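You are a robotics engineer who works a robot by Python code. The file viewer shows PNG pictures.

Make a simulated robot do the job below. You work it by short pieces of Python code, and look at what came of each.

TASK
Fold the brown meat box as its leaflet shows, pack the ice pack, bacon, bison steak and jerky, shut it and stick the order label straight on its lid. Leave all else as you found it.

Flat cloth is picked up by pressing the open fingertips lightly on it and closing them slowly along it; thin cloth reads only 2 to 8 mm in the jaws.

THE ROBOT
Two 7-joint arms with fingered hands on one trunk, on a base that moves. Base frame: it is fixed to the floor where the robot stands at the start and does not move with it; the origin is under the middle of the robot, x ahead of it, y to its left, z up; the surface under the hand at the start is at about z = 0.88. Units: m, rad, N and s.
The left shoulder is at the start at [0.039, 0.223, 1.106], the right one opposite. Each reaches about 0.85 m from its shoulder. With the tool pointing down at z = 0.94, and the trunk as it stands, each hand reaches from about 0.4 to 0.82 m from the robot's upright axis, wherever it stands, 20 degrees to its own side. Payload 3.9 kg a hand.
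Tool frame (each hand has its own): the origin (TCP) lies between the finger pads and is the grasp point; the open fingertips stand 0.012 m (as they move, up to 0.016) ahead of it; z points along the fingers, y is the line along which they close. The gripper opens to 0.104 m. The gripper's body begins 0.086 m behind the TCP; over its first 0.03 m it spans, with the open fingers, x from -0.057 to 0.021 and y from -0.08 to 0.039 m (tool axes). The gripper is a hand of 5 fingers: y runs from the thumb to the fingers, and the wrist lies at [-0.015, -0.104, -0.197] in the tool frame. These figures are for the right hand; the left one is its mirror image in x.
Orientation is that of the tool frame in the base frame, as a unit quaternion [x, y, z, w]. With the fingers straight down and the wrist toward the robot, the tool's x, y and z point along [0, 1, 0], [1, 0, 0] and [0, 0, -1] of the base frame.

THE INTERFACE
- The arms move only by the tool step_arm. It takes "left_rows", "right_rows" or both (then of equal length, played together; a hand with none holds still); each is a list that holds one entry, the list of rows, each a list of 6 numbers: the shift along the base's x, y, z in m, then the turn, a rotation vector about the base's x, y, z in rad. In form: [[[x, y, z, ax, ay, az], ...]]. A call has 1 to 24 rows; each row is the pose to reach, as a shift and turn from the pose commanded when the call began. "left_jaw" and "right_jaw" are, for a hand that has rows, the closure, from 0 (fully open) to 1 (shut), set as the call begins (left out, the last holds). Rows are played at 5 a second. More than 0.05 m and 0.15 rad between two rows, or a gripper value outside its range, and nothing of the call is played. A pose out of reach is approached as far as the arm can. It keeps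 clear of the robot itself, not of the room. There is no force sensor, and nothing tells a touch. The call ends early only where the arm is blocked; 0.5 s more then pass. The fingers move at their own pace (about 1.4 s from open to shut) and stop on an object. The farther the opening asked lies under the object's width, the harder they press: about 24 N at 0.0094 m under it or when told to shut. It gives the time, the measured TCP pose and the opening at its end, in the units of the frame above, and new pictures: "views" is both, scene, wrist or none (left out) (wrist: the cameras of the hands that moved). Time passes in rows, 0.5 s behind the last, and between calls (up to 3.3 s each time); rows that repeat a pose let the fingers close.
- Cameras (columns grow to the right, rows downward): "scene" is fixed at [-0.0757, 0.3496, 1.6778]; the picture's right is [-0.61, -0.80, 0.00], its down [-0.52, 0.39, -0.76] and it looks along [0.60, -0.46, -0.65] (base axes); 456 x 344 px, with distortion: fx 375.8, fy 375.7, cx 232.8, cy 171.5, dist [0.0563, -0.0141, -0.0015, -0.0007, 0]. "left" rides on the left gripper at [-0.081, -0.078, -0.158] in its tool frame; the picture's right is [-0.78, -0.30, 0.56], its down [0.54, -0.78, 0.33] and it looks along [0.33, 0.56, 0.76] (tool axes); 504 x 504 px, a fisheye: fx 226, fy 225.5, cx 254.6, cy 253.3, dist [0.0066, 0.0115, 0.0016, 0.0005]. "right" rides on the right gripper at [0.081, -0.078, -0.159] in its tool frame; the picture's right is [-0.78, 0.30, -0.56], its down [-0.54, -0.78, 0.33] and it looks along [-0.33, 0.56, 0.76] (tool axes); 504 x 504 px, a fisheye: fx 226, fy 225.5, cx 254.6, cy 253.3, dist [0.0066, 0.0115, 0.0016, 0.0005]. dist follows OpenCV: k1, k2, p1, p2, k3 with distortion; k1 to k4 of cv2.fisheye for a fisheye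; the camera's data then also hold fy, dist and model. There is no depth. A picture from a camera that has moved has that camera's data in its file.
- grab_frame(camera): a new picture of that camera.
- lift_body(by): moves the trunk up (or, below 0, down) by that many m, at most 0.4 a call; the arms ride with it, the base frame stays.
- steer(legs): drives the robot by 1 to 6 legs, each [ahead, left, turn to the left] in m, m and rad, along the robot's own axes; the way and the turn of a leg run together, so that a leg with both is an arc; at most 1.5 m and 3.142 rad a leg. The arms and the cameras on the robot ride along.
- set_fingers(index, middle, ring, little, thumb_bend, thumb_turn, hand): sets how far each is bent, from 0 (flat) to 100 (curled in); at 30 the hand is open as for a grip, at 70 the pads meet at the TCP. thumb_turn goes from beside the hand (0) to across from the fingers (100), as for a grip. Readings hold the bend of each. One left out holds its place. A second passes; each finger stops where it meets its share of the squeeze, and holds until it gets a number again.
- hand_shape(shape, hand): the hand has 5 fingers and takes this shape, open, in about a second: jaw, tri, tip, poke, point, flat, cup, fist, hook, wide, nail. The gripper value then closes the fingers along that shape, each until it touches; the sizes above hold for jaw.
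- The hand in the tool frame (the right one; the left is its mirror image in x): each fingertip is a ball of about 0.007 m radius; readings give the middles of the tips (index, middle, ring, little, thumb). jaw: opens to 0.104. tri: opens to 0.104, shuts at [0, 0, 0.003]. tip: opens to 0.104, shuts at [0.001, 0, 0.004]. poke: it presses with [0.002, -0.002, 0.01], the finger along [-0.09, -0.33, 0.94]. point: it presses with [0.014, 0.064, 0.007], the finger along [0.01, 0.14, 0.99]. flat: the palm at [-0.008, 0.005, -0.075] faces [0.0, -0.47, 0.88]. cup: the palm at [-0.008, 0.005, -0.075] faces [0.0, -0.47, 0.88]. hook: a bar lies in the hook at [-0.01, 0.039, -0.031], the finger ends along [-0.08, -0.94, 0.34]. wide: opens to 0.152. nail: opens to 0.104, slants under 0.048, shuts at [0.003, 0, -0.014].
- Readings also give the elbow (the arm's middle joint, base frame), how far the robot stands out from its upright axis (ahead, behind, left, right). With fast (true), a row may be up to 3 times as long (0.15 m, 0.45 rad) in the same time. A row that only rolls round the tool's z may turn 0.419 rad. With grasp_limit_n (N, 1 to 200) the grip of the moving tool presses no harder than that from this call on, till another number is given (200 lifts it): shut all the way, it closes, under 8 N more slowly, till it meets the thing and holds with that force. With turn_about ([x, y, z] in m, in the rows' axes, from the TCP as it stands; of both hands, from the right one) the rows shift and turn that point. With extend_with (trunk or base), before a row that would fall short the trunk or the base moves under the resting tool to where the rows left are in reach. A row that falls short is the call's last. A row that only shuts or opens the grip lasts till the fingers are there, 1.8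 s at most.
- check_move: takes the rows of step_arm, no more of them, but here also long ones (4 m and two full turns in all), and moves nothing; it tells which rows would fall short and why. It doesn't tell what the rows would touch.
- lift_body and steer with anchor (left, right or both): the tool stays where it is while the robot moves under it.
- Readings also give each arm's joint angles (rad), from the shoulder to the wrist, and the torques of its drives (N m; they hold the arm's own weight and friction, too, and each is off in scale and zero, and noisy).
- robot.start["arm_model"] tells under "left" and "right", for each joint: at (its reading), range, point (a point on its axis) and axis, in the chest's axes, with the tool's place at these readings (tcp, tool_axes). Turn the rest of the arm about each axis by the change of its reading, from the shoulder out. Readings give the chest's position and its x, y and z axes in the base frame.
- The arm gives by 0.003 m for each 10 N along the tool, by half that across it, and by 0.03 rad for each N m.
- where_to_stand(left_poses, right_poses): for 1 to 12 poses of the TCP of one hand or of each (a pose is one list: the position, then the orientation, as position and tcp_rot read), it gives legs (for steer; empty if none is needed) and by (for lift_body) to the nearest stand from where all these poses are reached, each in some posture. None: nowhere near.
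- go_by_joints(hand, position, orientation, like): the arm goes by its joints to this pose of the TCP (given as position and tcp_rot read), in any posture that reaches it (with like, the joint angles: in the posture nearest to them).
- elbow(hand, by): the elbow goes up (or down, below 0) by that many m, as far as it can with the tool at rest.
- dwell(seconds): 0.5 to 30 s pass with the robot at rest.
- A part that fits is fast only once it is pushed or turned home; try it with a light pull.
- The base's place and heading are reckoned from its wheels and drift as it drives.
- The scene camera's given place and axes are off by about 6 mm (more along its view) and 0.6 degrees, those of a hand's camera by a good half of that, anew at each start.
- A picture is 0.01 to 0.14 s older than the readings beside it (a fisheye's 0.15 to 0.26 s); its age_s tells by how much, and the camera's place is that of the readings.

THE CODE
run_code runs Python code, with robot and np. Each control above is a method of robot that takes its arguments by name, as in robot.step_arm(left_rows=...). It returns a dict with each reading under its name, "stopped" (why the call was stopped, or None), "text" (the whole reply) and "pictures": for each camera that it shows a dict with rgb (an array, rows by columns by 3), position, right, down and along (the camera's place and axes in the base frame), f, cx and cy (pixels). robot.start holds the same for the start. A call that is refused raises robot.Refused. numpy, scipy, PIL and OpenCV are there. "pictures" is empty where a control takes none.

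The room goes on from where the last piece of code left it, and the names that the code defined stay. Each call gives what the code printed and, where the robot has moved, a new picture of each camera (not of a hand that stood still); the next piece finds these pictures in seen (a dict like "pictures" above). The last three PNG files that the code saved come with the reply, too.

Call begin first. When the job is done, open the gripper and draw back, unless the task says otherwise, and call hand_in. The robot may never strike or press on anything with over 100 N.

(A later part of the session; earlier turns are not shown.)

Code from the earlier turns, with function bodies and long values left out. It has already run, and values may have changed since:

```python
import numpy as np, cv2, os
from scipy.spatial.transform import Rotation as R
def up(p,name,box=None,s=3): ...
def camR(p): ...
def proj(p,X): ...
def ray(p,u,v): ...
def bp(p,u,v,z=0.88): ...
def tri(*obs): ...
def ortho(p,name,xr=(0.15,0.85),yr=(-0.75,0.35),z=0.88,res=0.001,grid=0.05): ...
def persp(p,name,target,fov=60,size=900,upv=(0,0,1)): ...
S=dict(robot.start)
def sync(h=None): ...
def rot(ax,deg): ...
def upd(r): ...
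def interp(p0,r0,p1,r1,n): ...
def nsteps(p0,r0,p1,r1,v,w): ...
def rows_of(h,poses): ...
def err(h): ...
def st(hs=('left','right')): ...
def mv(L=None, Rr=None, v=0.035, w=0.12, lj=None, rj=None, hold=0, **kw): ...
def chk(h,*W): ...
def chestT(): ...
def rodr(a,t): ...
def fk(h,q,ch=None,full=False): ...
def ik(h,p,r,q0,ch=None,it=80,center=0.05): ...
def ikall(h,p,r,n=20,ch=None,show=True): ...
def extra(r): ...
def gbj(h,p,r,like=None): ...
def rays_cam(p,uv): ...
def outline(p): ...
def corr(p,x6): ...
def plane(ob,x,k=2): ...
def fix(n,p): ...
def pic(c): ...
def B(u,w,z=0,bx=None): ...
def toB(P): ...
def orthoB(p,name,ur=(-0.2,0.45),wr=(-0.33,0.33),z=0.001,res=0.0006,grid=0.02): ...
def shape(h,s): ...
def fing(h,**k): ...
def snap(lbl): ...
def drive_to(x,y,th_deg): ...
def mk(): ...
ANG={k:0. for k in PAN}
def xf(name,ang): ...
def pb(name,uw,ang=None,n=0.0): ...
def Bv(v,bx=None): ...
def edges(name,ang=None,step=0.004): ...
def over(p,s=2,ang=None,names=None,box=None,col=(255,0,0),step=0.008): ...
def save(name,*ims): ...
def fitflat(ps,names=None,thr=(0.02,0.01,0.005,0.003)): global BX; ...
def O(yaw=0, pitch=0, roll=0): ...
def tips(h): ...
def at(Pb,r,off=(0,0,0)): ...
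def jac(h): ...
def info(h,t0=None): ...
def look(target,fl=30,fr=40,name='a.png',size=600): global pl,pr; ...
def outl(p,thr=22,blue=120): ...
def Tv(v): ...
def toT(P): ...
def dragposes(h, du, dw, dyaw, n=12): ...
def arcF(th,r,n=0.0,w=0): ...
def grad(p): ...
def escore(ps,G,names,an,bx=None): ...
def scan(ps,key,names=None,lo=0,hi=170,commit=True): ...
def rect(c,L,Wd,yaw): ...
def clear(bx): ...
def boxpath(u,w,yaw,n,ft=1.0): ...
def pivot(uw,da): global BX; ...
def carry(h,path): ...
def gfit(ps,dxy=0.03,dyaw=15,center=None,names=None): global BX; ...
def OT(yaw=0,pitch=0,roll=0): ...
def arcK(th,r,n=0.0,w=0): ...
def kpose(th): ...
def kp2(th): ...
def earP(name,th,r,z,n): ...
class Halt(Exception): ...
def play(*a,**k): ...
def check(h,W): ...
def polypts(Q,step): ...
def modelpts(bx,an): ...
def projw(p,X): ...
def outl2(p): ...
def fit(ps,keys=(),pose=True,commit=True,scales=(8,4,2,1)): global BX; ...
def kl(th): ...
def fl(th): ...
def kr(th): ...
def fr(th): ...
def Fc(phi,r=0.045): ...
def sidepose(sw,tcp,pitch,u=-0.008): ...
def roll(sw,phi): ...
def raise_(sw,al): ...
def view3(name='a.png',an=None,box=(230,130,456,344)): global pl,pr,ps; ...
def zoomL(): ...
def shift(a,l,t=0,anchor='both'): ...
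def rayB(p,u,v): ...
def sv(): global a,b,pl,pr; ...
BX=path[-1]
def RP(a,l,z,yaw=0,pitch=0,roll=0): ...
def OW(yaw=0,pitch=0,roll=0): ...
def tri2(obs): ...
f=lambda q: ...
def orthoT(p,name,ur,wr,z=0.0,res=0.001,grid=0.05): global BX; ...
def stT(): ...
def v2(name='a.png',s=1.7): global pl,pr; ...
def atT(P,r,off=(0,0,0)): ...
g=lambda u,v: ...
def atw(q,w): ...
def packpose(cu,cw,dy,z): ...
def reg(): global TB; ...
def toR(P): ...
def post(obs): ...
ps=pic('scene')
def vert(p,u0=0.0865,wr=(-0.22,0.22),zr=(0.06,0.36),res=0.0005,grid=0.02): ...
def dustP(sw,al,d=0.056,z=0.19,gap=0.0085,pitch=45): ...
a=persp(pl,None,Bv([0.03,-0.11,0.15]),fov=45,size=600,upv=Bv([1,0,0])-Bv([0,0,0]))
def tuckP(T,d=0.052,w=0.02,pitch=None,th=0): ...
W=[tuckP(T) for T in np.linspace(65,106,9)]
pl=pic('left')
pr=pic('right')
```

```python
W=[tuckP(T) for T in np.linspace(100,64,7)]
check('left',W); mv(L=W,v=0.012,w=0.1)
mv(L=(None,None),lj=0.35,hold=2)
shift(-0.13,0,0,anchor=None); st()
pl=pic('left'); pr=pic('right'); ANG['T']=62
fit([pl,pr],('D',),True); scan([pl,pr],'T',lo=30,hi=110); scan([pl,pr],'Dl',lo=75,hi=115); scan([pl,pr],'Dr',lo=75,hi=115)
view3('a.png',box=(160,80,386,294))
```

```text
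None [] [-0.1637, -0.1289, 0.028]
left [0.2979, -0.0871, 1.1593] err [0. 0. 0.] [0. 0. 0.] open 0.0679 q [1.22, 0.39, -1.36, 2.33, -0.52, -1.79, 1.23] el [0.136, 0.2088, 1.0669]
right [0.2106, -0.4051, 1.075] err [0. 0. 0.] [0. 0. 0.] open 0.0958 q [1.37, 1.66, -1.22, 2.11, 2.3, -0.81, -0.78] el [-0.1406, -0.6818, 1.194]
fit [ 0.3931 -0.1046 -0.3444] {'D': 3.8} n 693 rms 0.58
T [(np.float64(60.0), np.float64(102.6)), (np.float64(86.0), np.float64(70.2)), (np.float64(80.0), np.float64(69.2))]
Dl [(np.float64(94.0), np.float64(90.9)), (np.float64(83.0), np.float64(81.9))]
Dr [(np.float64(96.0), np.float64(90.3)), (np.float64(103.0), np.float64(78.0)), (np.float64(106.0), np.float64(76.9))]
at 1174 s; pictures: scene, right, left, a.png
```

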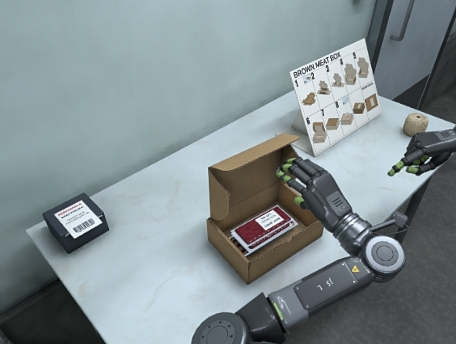

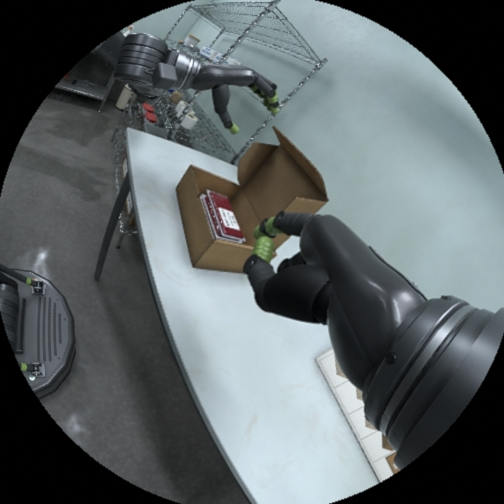

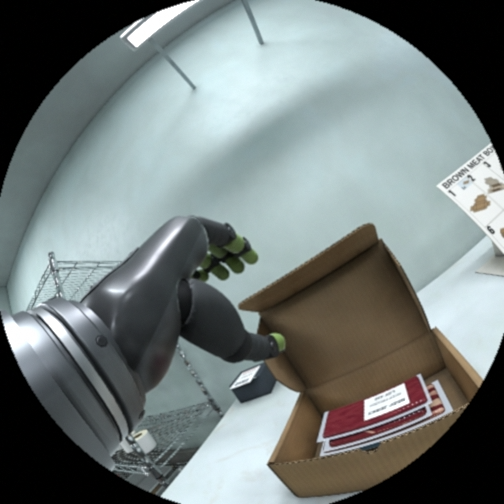

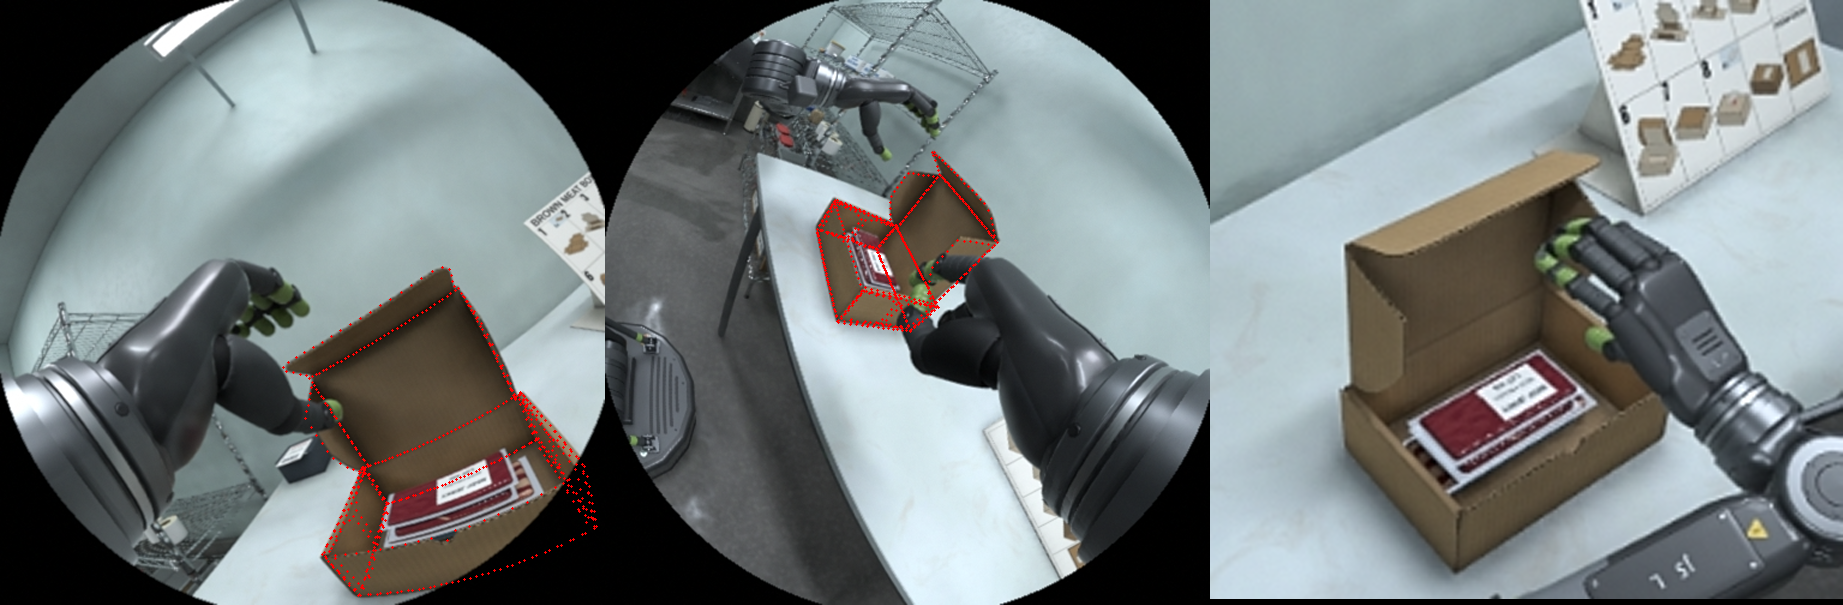

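```python
WL=[at([-0.09,0.15,0.28],O(-10,40)),at([-0.10,0.28,0.22],O(-45,18))]
WR=[at([-0.16,-0.22,0.30],O(35,15)),at([-0.16,-0.10,0.36],O(15,5))]
check('left',WL); check('right',WR)
mv(L=WL,Rr=WR,v=0.025); shape('right','jaw'); st()
c=Bv([-0.47,0.0,0]); drive_to(c[0],c[1],BX[2]-14); st()
print(toB(S['left_position']).round(3),toB(S['right_position']).round(3))
pl=pic('left'); pr=pic('right'); fit([pl,pr],(),True)
view3('a.png',box=(160,80,386,294))
```

```text
left [0.295, 0.177, 1.0958] err [ 0.2  1.  -2.2] [-0.1  0.4  0.1] open 0.0679 q [1.22, 1.34, -0.91, 1.87, 1.9, -0.97, -0.37] el [-0.0712, 0.4144, 1.1626]
right [0.2354, -0.202, 1.2364] err [ 2.9  1.6 -1.6] [-0.2  0.1 -0.2] open 0.0946 q [1.99, 0.62, -1.14, 2.01, 1.46, -1.75, 1.14] el [0.1185, -0.5212, 1.2941]
None [] [-0.0772, -0.1034, -0.249]
left [0.4479, 0.0654, 1.0956] err [0. 0. 0.] [0. 0. 0.] open 0.0679 q [1.22, 1.34, -0.91, 1.87, 1.9, -0.97, -0.37] el [0.1583, 0.3931, 1.1628]
right [0.2872, -0.2822, 1.2367] err [0. 0. 0.] [0. 0. 0.] open 0.1032 q [1.99, 0.62, -1.14, 2.01, 1.46, -1.75, 1.14] el [0.0888, -0.5551, 1.2941]
[0.054 0.17  0.218] [-0.105 -0.178  0.359]
fit [ 0.3935 -0.1018  0.771 ] {} n 901 rms 0.66
at 1181 s; pictures: scene, right, left, a.png
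```

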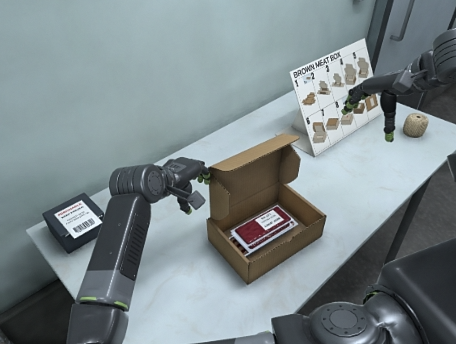

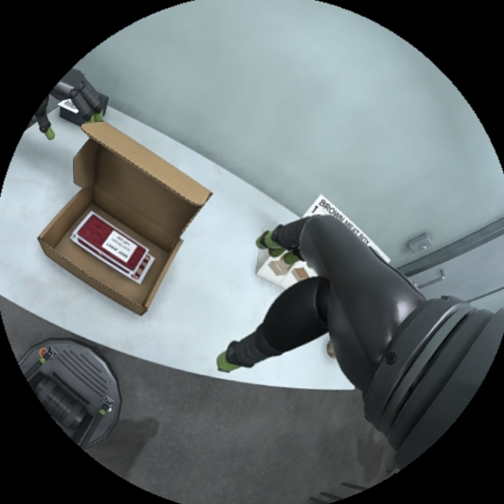

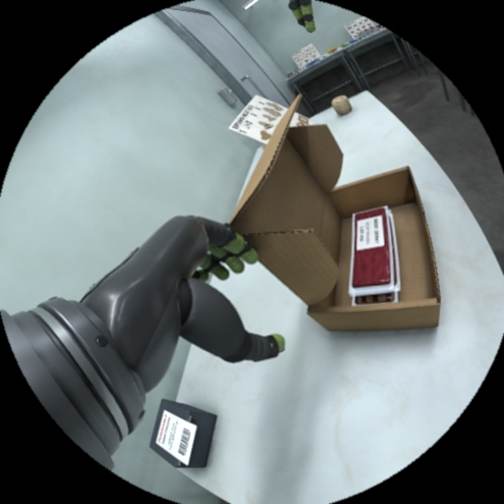

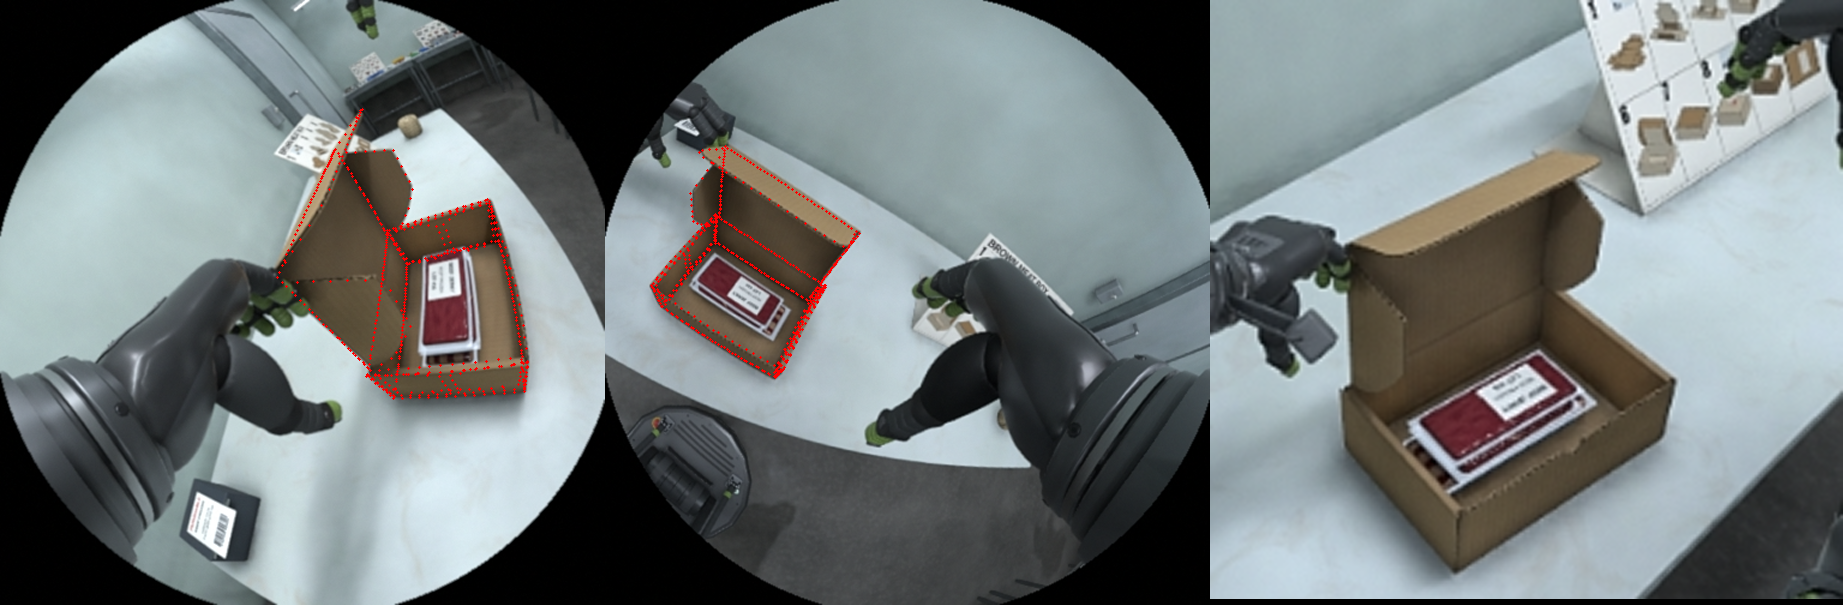

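```python
HG=np.array([0.0875,0.085])
def ev(a): a=np.radians(a); return np.array([-np.sin(a),np.cos(a)])
def nv(a): a=np.radians(a); return np.array([np.cos(a),np.sin(a)])
def lidF(th,rf,gap=0.0085): return HG+rf*ev(th)+gap*nv(th)
def ph1(th,gap=0.0085,dz=0):
    F=lidF(th,np.interp(th,[4,52],[0.155,0.14]),gap); return at([F[0],0.005,F[1]+dz],O(0,np.interp(th,[4,52],[-8,2])),(0,0.059,0.004))
def ph2(th,T,rf=0.14,d=0.043):
    F=lidF(th,rf); Th=HG+0.171*ev(th)+d*ev(th+T)+0.0085*nv(th+T); v=F-Th; M=(F+Th)/2
    return at([M[0],0.005,M[1]],O(0,np.degrees(np.arctan2(v[1],v[0]))),(0,0,0.003)), float(np.clip(1-(np.linalg.norm(v)-0.015)/0.104,0,1))
for th,T in ((52,55),(52,80),(52,108),(62,108),(72,104)):
    P,j=ph2(th,T); print(th,T,toB(P[0]).round(3),round(j,2),np.round((rot('z',-BX[2])*P[1]).apply([0,1,0]),2))
obsL=at([0.0,0.27,0.17],O(-70,22))
WR=[at([0.02,-0.02,0.35],O(0,-5)),ph1(4,0.017,0.07),ph1(4,0.017)]
check('left',[obsL]); check('right',WR+[ph1(t) for t in (4,20,35,52)]+[ph2(52,55)[0],ph2(52,108)[0],ph2(72,104)[0]])
mv(L=obsL,v=0.02)
mv(Rr=WR[:2],rj=0.0,v=0.025); mv(Rr=WR[2],v=0.012); st()
view3('a.png',box=(160,60,386,274))
```

```text
52 55 [-0.054  0.005  0.185] 0.44 [ 0.99 -0.   -0.11]
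52 80 [-0.052  0.005  0.176] 0.49 [0.99 0.   0.15]
52 108 [-0.045  0.005  0.168] 0.59 [0.9  0.   0.43]
62 108 [-0.057  0.005  0.144] 0.59 [0.81 0.   0.58]
72 104 [-0.067  0.005  0.118] 0.57 [0.73 0.   0.68]
left [0.389, 0.1664, 1.0481] err [-0.9 -1.8  0.1] [ 0.3 -0.1 -0.1] open 0.0679 q [1.01, 1.71, -1.01, 1.85, 2.53, -0.9, -1.15] el [0.0551, 0.4293, 1.2063]
right [0.4297, -0.0979, 1.133] err [ 0.5 -1.6  2. ] [-0.2 -0.3 -0.2] open 0.1032 q [1.95, -0.04, -1.52, 1.25, 1.45, -1.46, 1.05] el [0.1884, -0.3673, 1.2952]
at 1188 s; pictures: scene, right, left, a.png
```

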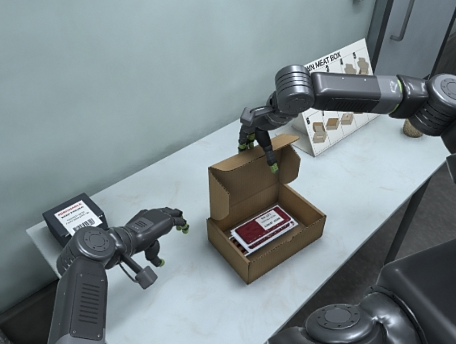

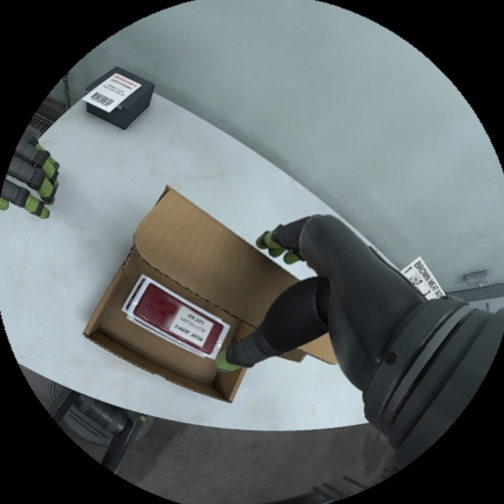

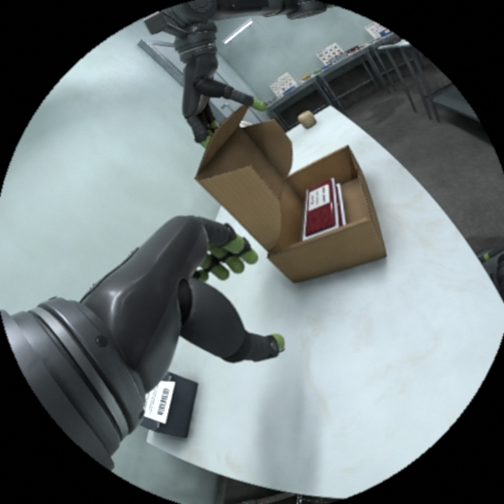

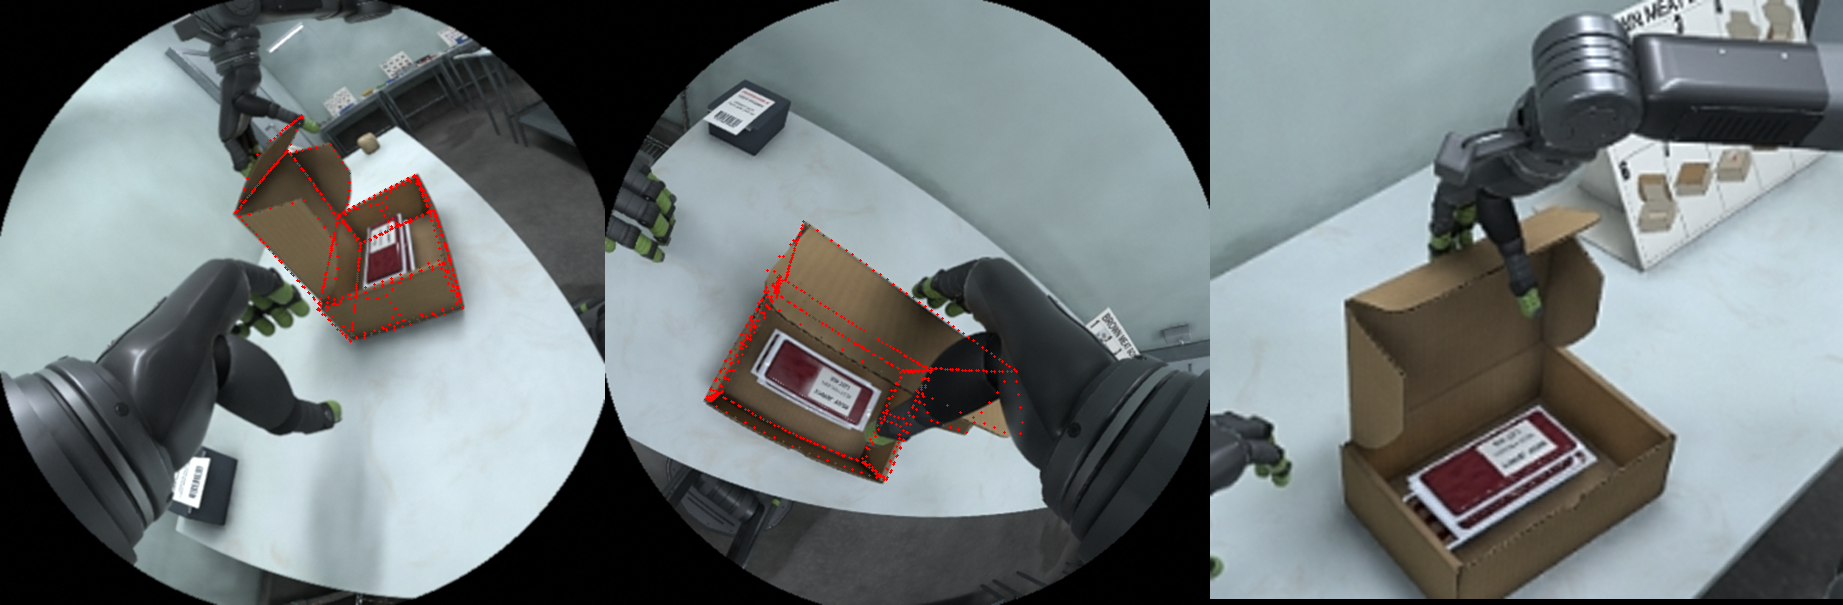

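```python
mv(Rr=[ph1(t) for t in np.linspace(4,32,8)],v=0.008); print(err('right'))
ANG['D']=32
pl=pic('left'); pr=pic('right'); fit([pl,pr],('D',),True,commit=False)
a=persp(pl,None,Bv([0.03,0.0,0.12]),fov=55,size=700); b=persp(pr,None,Bv([0.0,0.0,0.1]),fov=80,size=700,upv=Bv([1,0,0])-Bv([0,0,0]))
save('a.png',over(a,1,step=0.012),over(b,1,step=0.012))
```

```text
(array([-1.6, -1.8,  1.3]), array([-0.1, -0.1, -0.3]))
fit [ 0.3884 -0.1014 -0.0976] {'D': 29.9} n 678 rms 0.58
at 1192 s; pictures: scene, right, a.png
```

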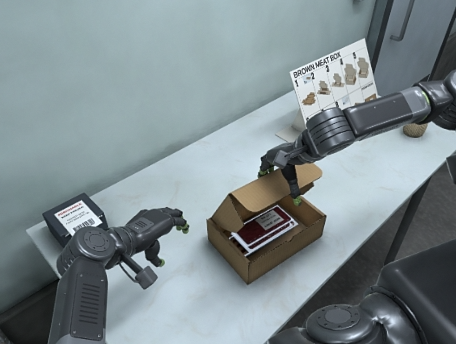

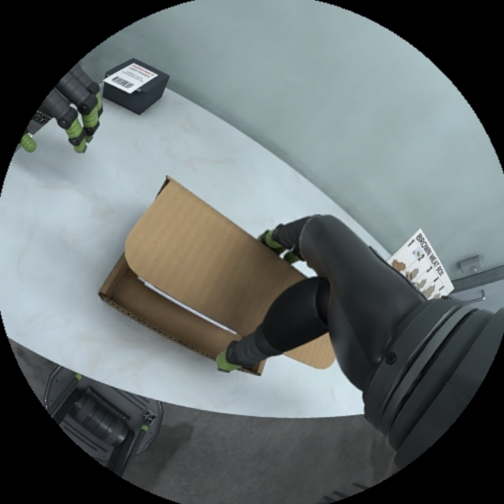

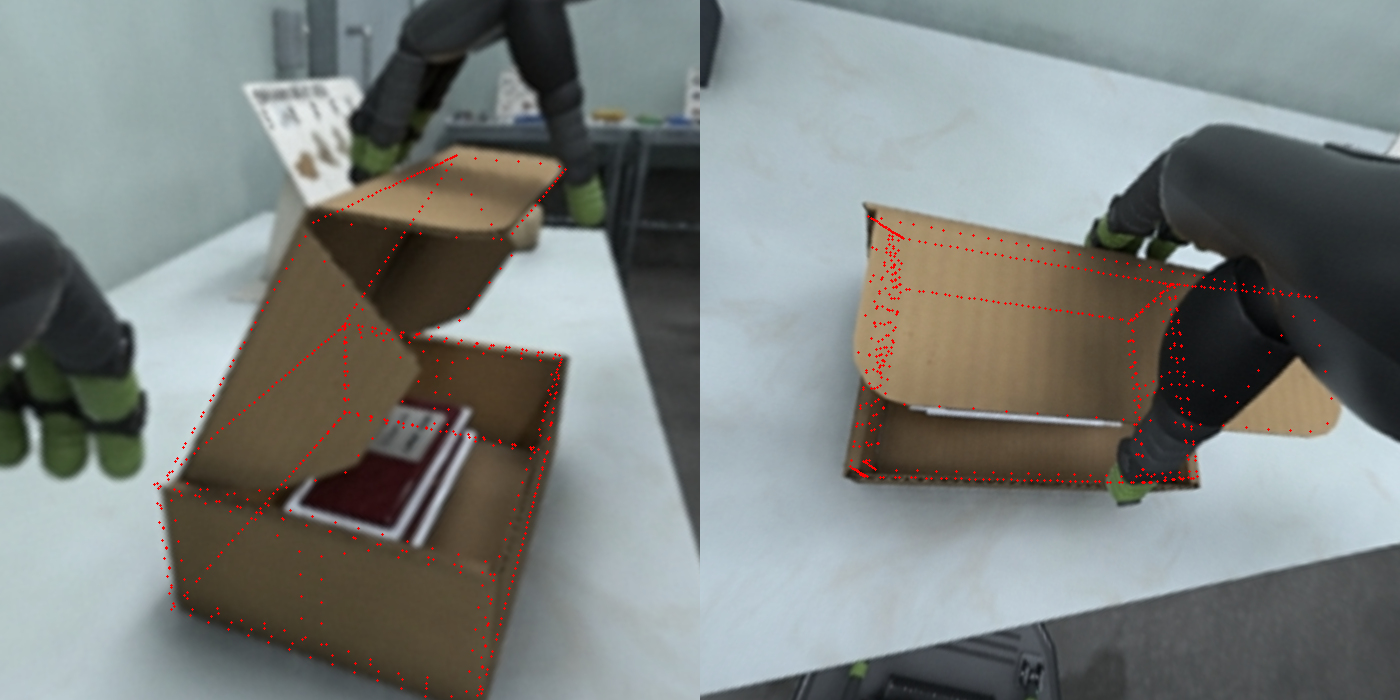

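```python
fit([pl,pr],('D',),True)
mv(Rr=[ph1(t) for t in np.linspace(34,52,6)],v=0.007); print(err('right'))
ANG['D']=51
pl=pic('left'); pr=pic('right'); fit([pl,pr],('D',),True); scan([pl,pr],'T',lo=40,hi=90)
a=persp(pl,None,Bv([0.0,0.0,0.11]),fov=55,size=700); b=persp(pr,None,Bv([-0.02,0.0,0.1]),fov=85,size=700,upv=Bv([1,0,0])-Bv([0,0,0]))
save('a.png',over(a,1,step=0.012),over(b,1,step=0.012))
```

```text
fit [ 0.3884 -0.1014 -0.0976] {'D': 29.9} n 678 rms 0.58
(array([-2. , -0.1,  1.7]), array([-0.2, -0.3, -0.1]))
fit [ 0.3892 -0.1006 -0.214 ] {'D': 52.2} n 611 rms 0.53
T [(np.float64(57.0), np.float64(80.0)), (np.float64(86.0), np.float64(40.3))]
at 1195 s; pictures: scene, right, a.png
```

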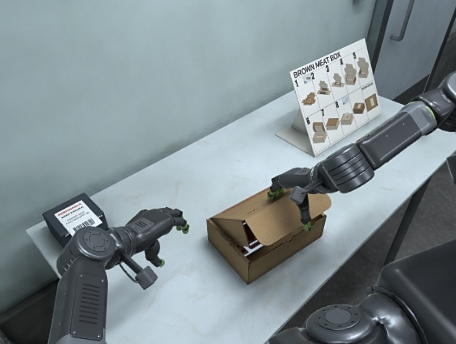

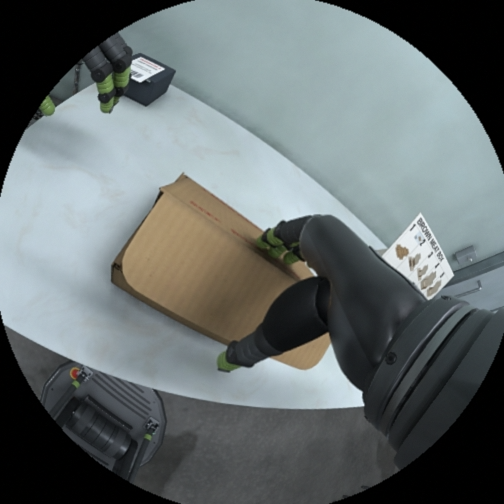

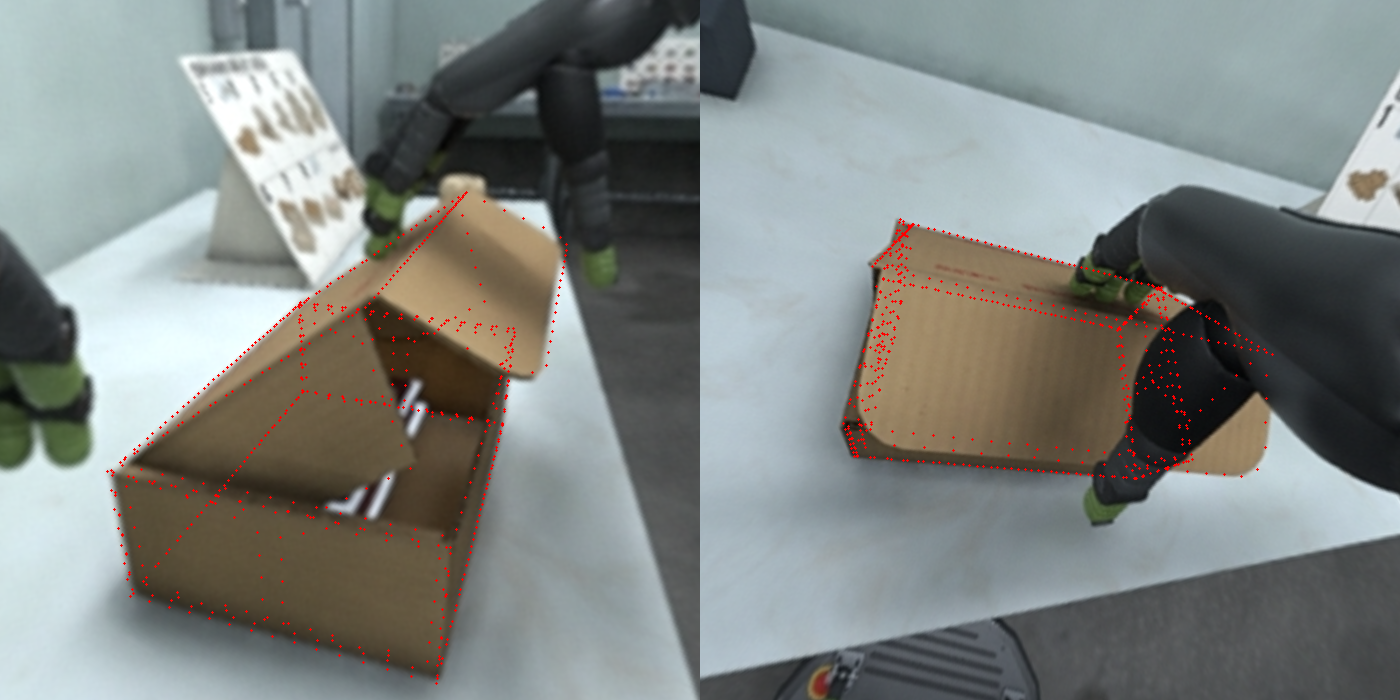

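```python
def ph12(s):
    P1=ph1(52); P2,j=ph2(52,57)
    jj=j*s; half=0.059-0.052*jj; pt=2+(-5-2)*s; F=lidF(52,0.14)
    return at([F[0],0.005,F[1]],O(0,pt),(0,half,0.004)),jj
for s in (0.33,0.66,1.0):
    P,j=ph12(s); mv(Rr=P,rj=float(j),v=0.004)
for T in (70,82,94):
    P,j=ph2(52,T); mv(Rr=P,rj=j,v=0.003,w=0.06); print(T,round(j,2),err('right'),S['right_opening'])
def look(T,th):
    global pl,pr
    ANG['D']=th; ANG['T']=T
    pl=pic('left'); pr=pic('right'); fit([pl,pr],('D',),True,scales=(4,2,1)); scan([pl,pr],'T',lo=T-25,hi=T+25)
    a=persp(pl,None,Bv([-0.03,0.05,0.11]),fov=45,size=700); b=persp(pr,None,Bv([-0.05,0.03,0.1]),fov=75,size=700,upv=Bv([1,0,0])-Bv([0,0,0]))
    save('a.png',over(a,1,names=['floor','F','D','T'],step=0.012),over(b,1,names=['floor','F','D','T'],step=0.012))
look(92,52); print(toB(tips('right')).round(3))
```

```text
70 0.46 (array([-1.8, -1.1,  0.7]), array([-0.2, -0.2,  0.2])) 0.0463
82 0.5 (array([-2.9, -1. ,  1.2]), array([0. , 0.1, 0.1])) 0.0532
94 0.53 (array([-2.9, -0.6,  1.2]), array([-0.1,  0. , -0.1])) 0.0493
fit [ 0.3889 -0.1    -0.874 ] {'D': 57.1} n 624 rms 0.61
T [(np.float64(81.0), np.float64(76.4)), (np.float64(95.0), np.float64(30.8)), (np.float64(114.0), np.float64(29.7))]
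[[-0.021  0.01   0.178]
 [-0.02  -0.008  0.178]
 [-0.021 -0.023  0.182]
 [-0.022 -0.039  0.194]
 [-0.084  0.003  0.16 ]]
at 1202 s; pictures: scene, right, a.png
```

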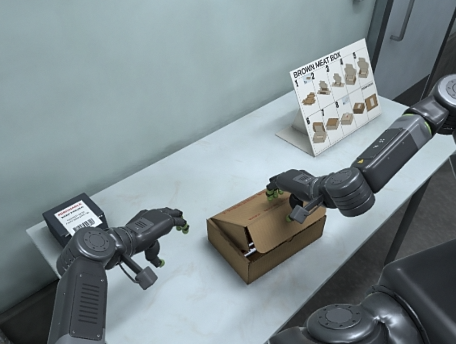

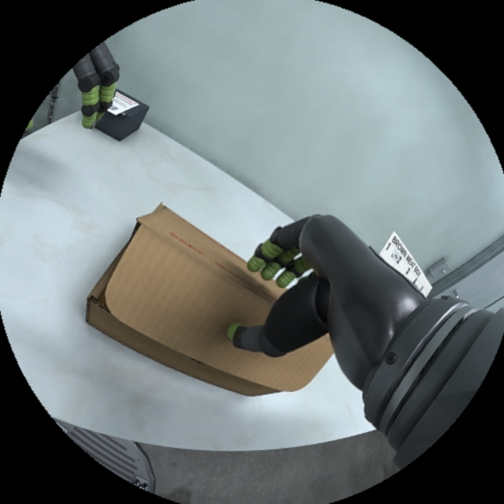

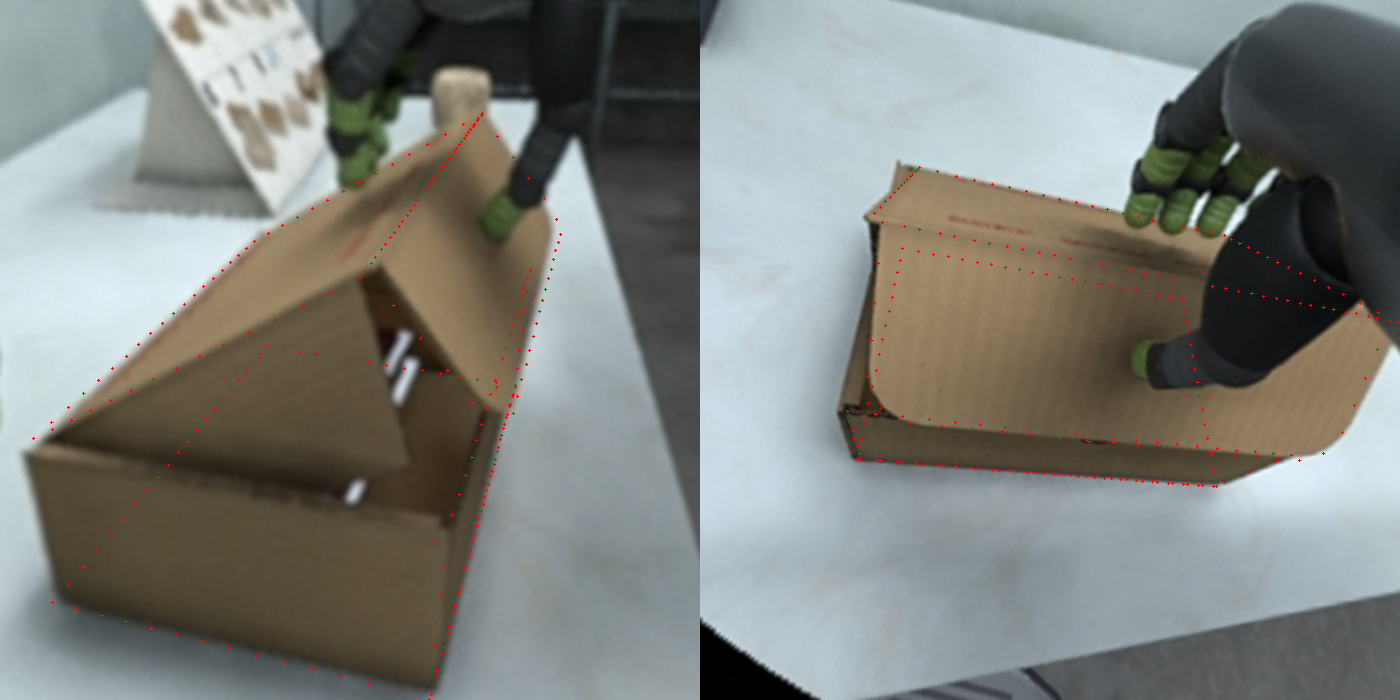

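```python
for T,d in ((90,0.036),(99,0.038),(108,0.040)):
    P,j=ph2(55.5,T,d=d); mv(Rr=P,rj=j,v=0.003,w=0.05); print(T,round(j,2),err('right'),S['right_opening'])
look(103,57); print(toB(tips('right')).round(3))
```

```text
90 0.57 (array([-1.4, -1.4,  0.2]), array([-0.1, -0.2, -0.2])) 0.0436
99 0.59 (array([-4.1, -0.6,  0.4]), array([-0.1, -0.1, -0.1])) 0.0432
108 0.61 (array([-2.2,  0.6, -0.3]), array([-0.1,  0.1,  0.1])) 0.0397
fit [ 0.4014 -0.0999 -1.9692] {'D': 61.8} n 616 rms 0.59
T [(np.float64(121.0), np.float64(32.6)), (np.float64(125.0), np.float64(30.5)), (np.float64(92.0), np.float64(28.9))]
[[-0.039  0.011  0.17 ]
 [-0.038 -0.007  0.17 ]
 [-0.039 -0.022  0.173]
 [-0.042 -0.037  0.186]
 [-0.09   0.004  0.145]]
at 1205 s; pictures: scene, right, a.png
```

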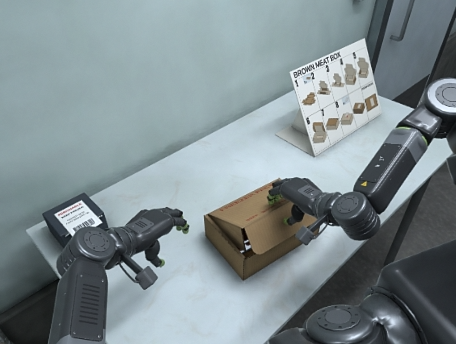

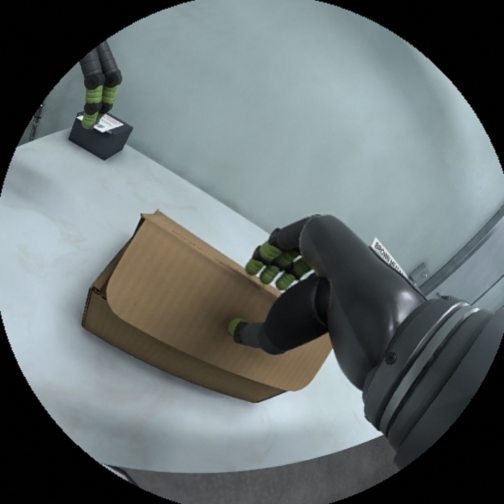

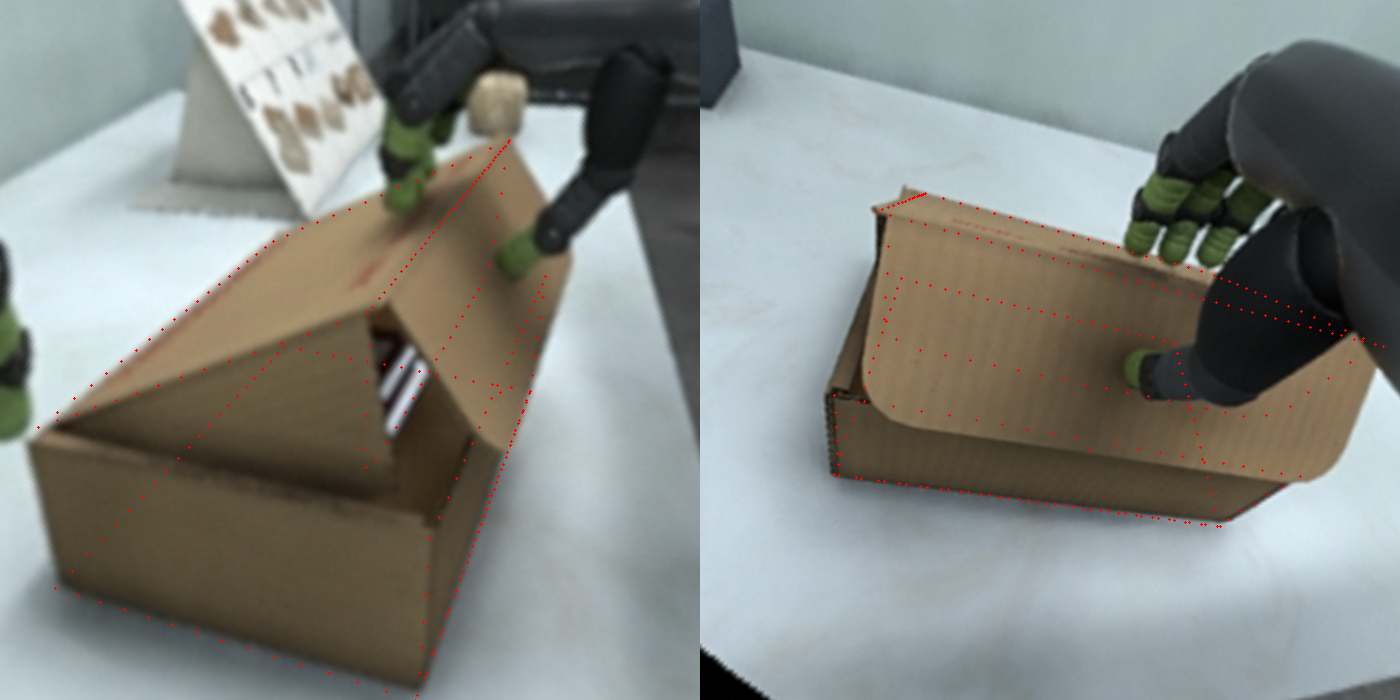

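```python
ANG['T']=78; fit([pl,pr],('D','T'),True,scales=(3,2,1))
def holdP(th,jj,pt,w,rf=0.14):
    F=lidF(th,rf); return at([F[0],w,F[1]],O(0,pt),(0,0.059-0.052*jj,0.004))
mv(Rr=holdP(56,0.45,14,0.005,0.145),rj=0.45,v=0.004,w=0.08)
mv(Rr=holdP(55,0.25,5,0.005,0.142),rj=0.25,v=0.004,w=0.08)
look(60,55)
stopP=lambda u,z=0.04: at([u,0.06,z],O(-90,25,-12))
WL=[at([0.10,0.24,0.15],O(-80,25,-5)),at([0.125,0.10,0.07],O(-90,25,-12)),stopP(0.115)]
check('left',WL+[stopP(0.10)])
mv(L=WL,lj=1.0,v=0.02); st(); print(toB(tips('left')).round(3))
view3('a.png',box=(160,100,386,314))
```

```text
fit [ 0.4022 -0.0996 -1.4528] {'D': 61.4, 'T': 79.6} n 644 rms 0.55
fit [ 0.4005 -0.1012 -0.7058] {'D': 55.8} n 592 rms 0.51
T [(np.float64(62.0), np.float64(77.2)), (np.float64(46.0), np.float64(47.0)), (np.float64(80.0), np.float64(33.7))]
left [0.5157, -0.0439, 0.9189] err [-0.5 -1.3  0.9] [-0.1  0.  -0.2] open 0.0003 q [1.18, 0.64, -1.08, 0.83, 2.27, -1.39, -1.34] el [0.2846, 0.2211, 1.076]
right [0.3321, -0.0934, 1.0507] err [-0.2 -0.6 -0.7] [ 0.1 -0.2  0.1] open 0.077 q [1.94, 0.08, -1.67, 1.93, 1.12, -1.45, 1.7] el [0.1814, -0.409, 1.2874]
[[0.106 0.055 0.041]
 [0.123 0.056 0.037]
 [0.14  0.052 0.037]
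 [0.158 0.054 0.047]
 [0.115 0.058 0.041]]
at 1212 s; pictures: scene, right, left, a.png
```

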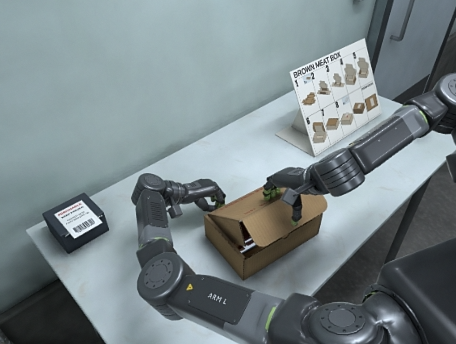

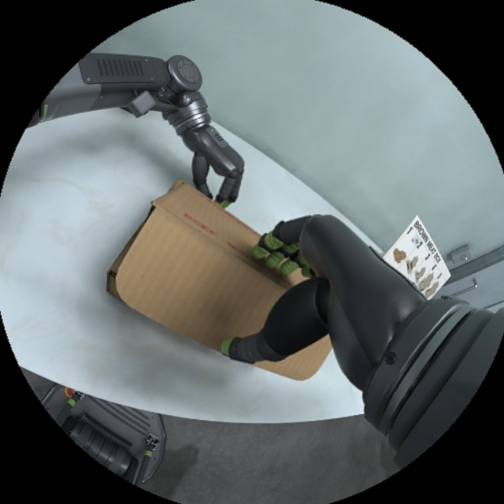

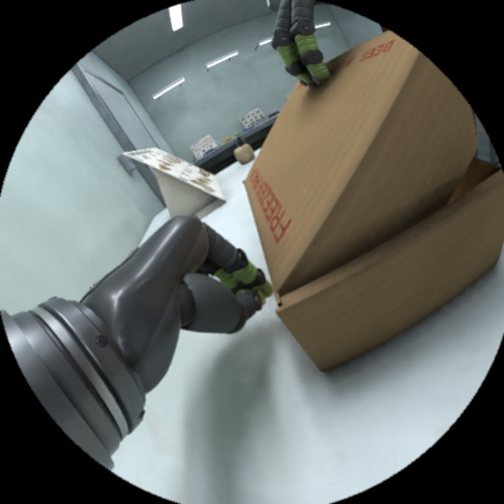

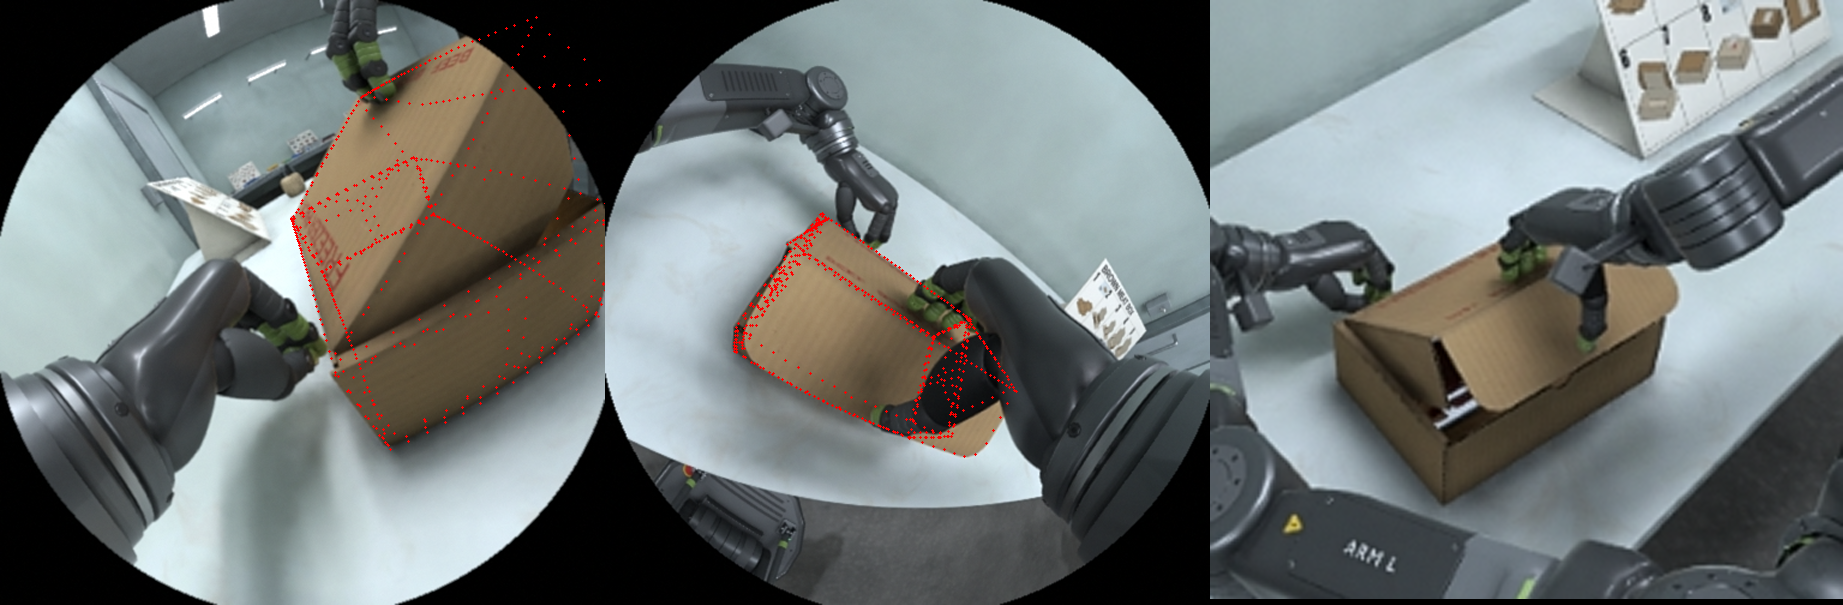

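```python
mv(L=at([0.1055,0.047,0.04],O(-90,25,-12)),v=0.005); print(toB(tips('left'))[[0,4]].round(4))
def ph2(th,T,rf=0.14,d=0.043,w=0.015):
    F=lidF(th,rf); Th=HG+0.171*ev(th)+d*ev(th+T)+0.0085*nv(th+T); v=F-Th; M=(F+Th)/2
    return at([M[0],w,M[1]],O(0,np.degrees(np.arctan2(v[1],v[0]))),(0,0,0.003)), float(np.clip(1-(np.linalg.norm(v)-0.015)/0.104,0,1))
for T in (58,70,82,93):
    P,j=ph2(54,T,d=0.056); mv(Rr=P,rj=j,v=0.003,w=0.05); print(T,round(j,2),err('right'),S['right_opening'],toB(tips('right'))[[0,4]].round(3).tolist())
def look2(T,th):
    global pl,pr,ps
    ANG['D']=th; ANG['T']=T
    pl=pic('left'); pr=pic('right'); ps=pic('scene'); fit([pl,pr],('D','T'),True,scales=(4,2,1))
    b=persp(pr,None,Bv([-0.06,0.04,0.1]),fov=75,size=700,upv=Bv([1,0,0])-Bv([0,0,0]))
    save('a.png',over(pl,1.39,names=['floor','F','D','T'],step=0.012),over(b,1,names=['floor','F','D','T'],step=0.012),cv2.resize(ps['rgb'][170:300,195:335],None,fx=5,fy=5,interpolation=cv2.INTER_CUBIC))
look2(88,56)
```

```text
[[0.096  0.0438 0.0403]
 [0.1049 0.047  0.0405]]
58 0.32 (array([-2.6,  0.6,  1.4]), array([ 0.2, -0.3, -0.3])) 0.0688 [[-0.023, 0.021, 0.174], [-0.109, 0.016, 0.174]]
70 0.35 (array([-4.1, -0.8,  1.8]), array([-0.1, -0.1, -0.2])) 0.0662 [[-0.025, 0.02, 0.176], [-0.107, 0.014, 0.163]]
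82 0.39 (array([-3.5, -0.9,  2. ]), array([ 0.1,  0.1, -0. ])) 0.0558 [[-0.028, 0.02, 0.173], [-0.097, 0.014, 0.154]]
93 0.43 (array([-3.1,  0.3,  0.3]), array([0.1, 0.2, 0.1])) 0.0599 [[-0.025, 0.021, 0.174], [-0.093, 0.016, 0.143]]
fit [ 0.4007 -0.1022 -1.0137] {'D': 58.2, 'T': 80.1} n 724 rms 0.55
at 1219 s; pictures: scene, right, left
```

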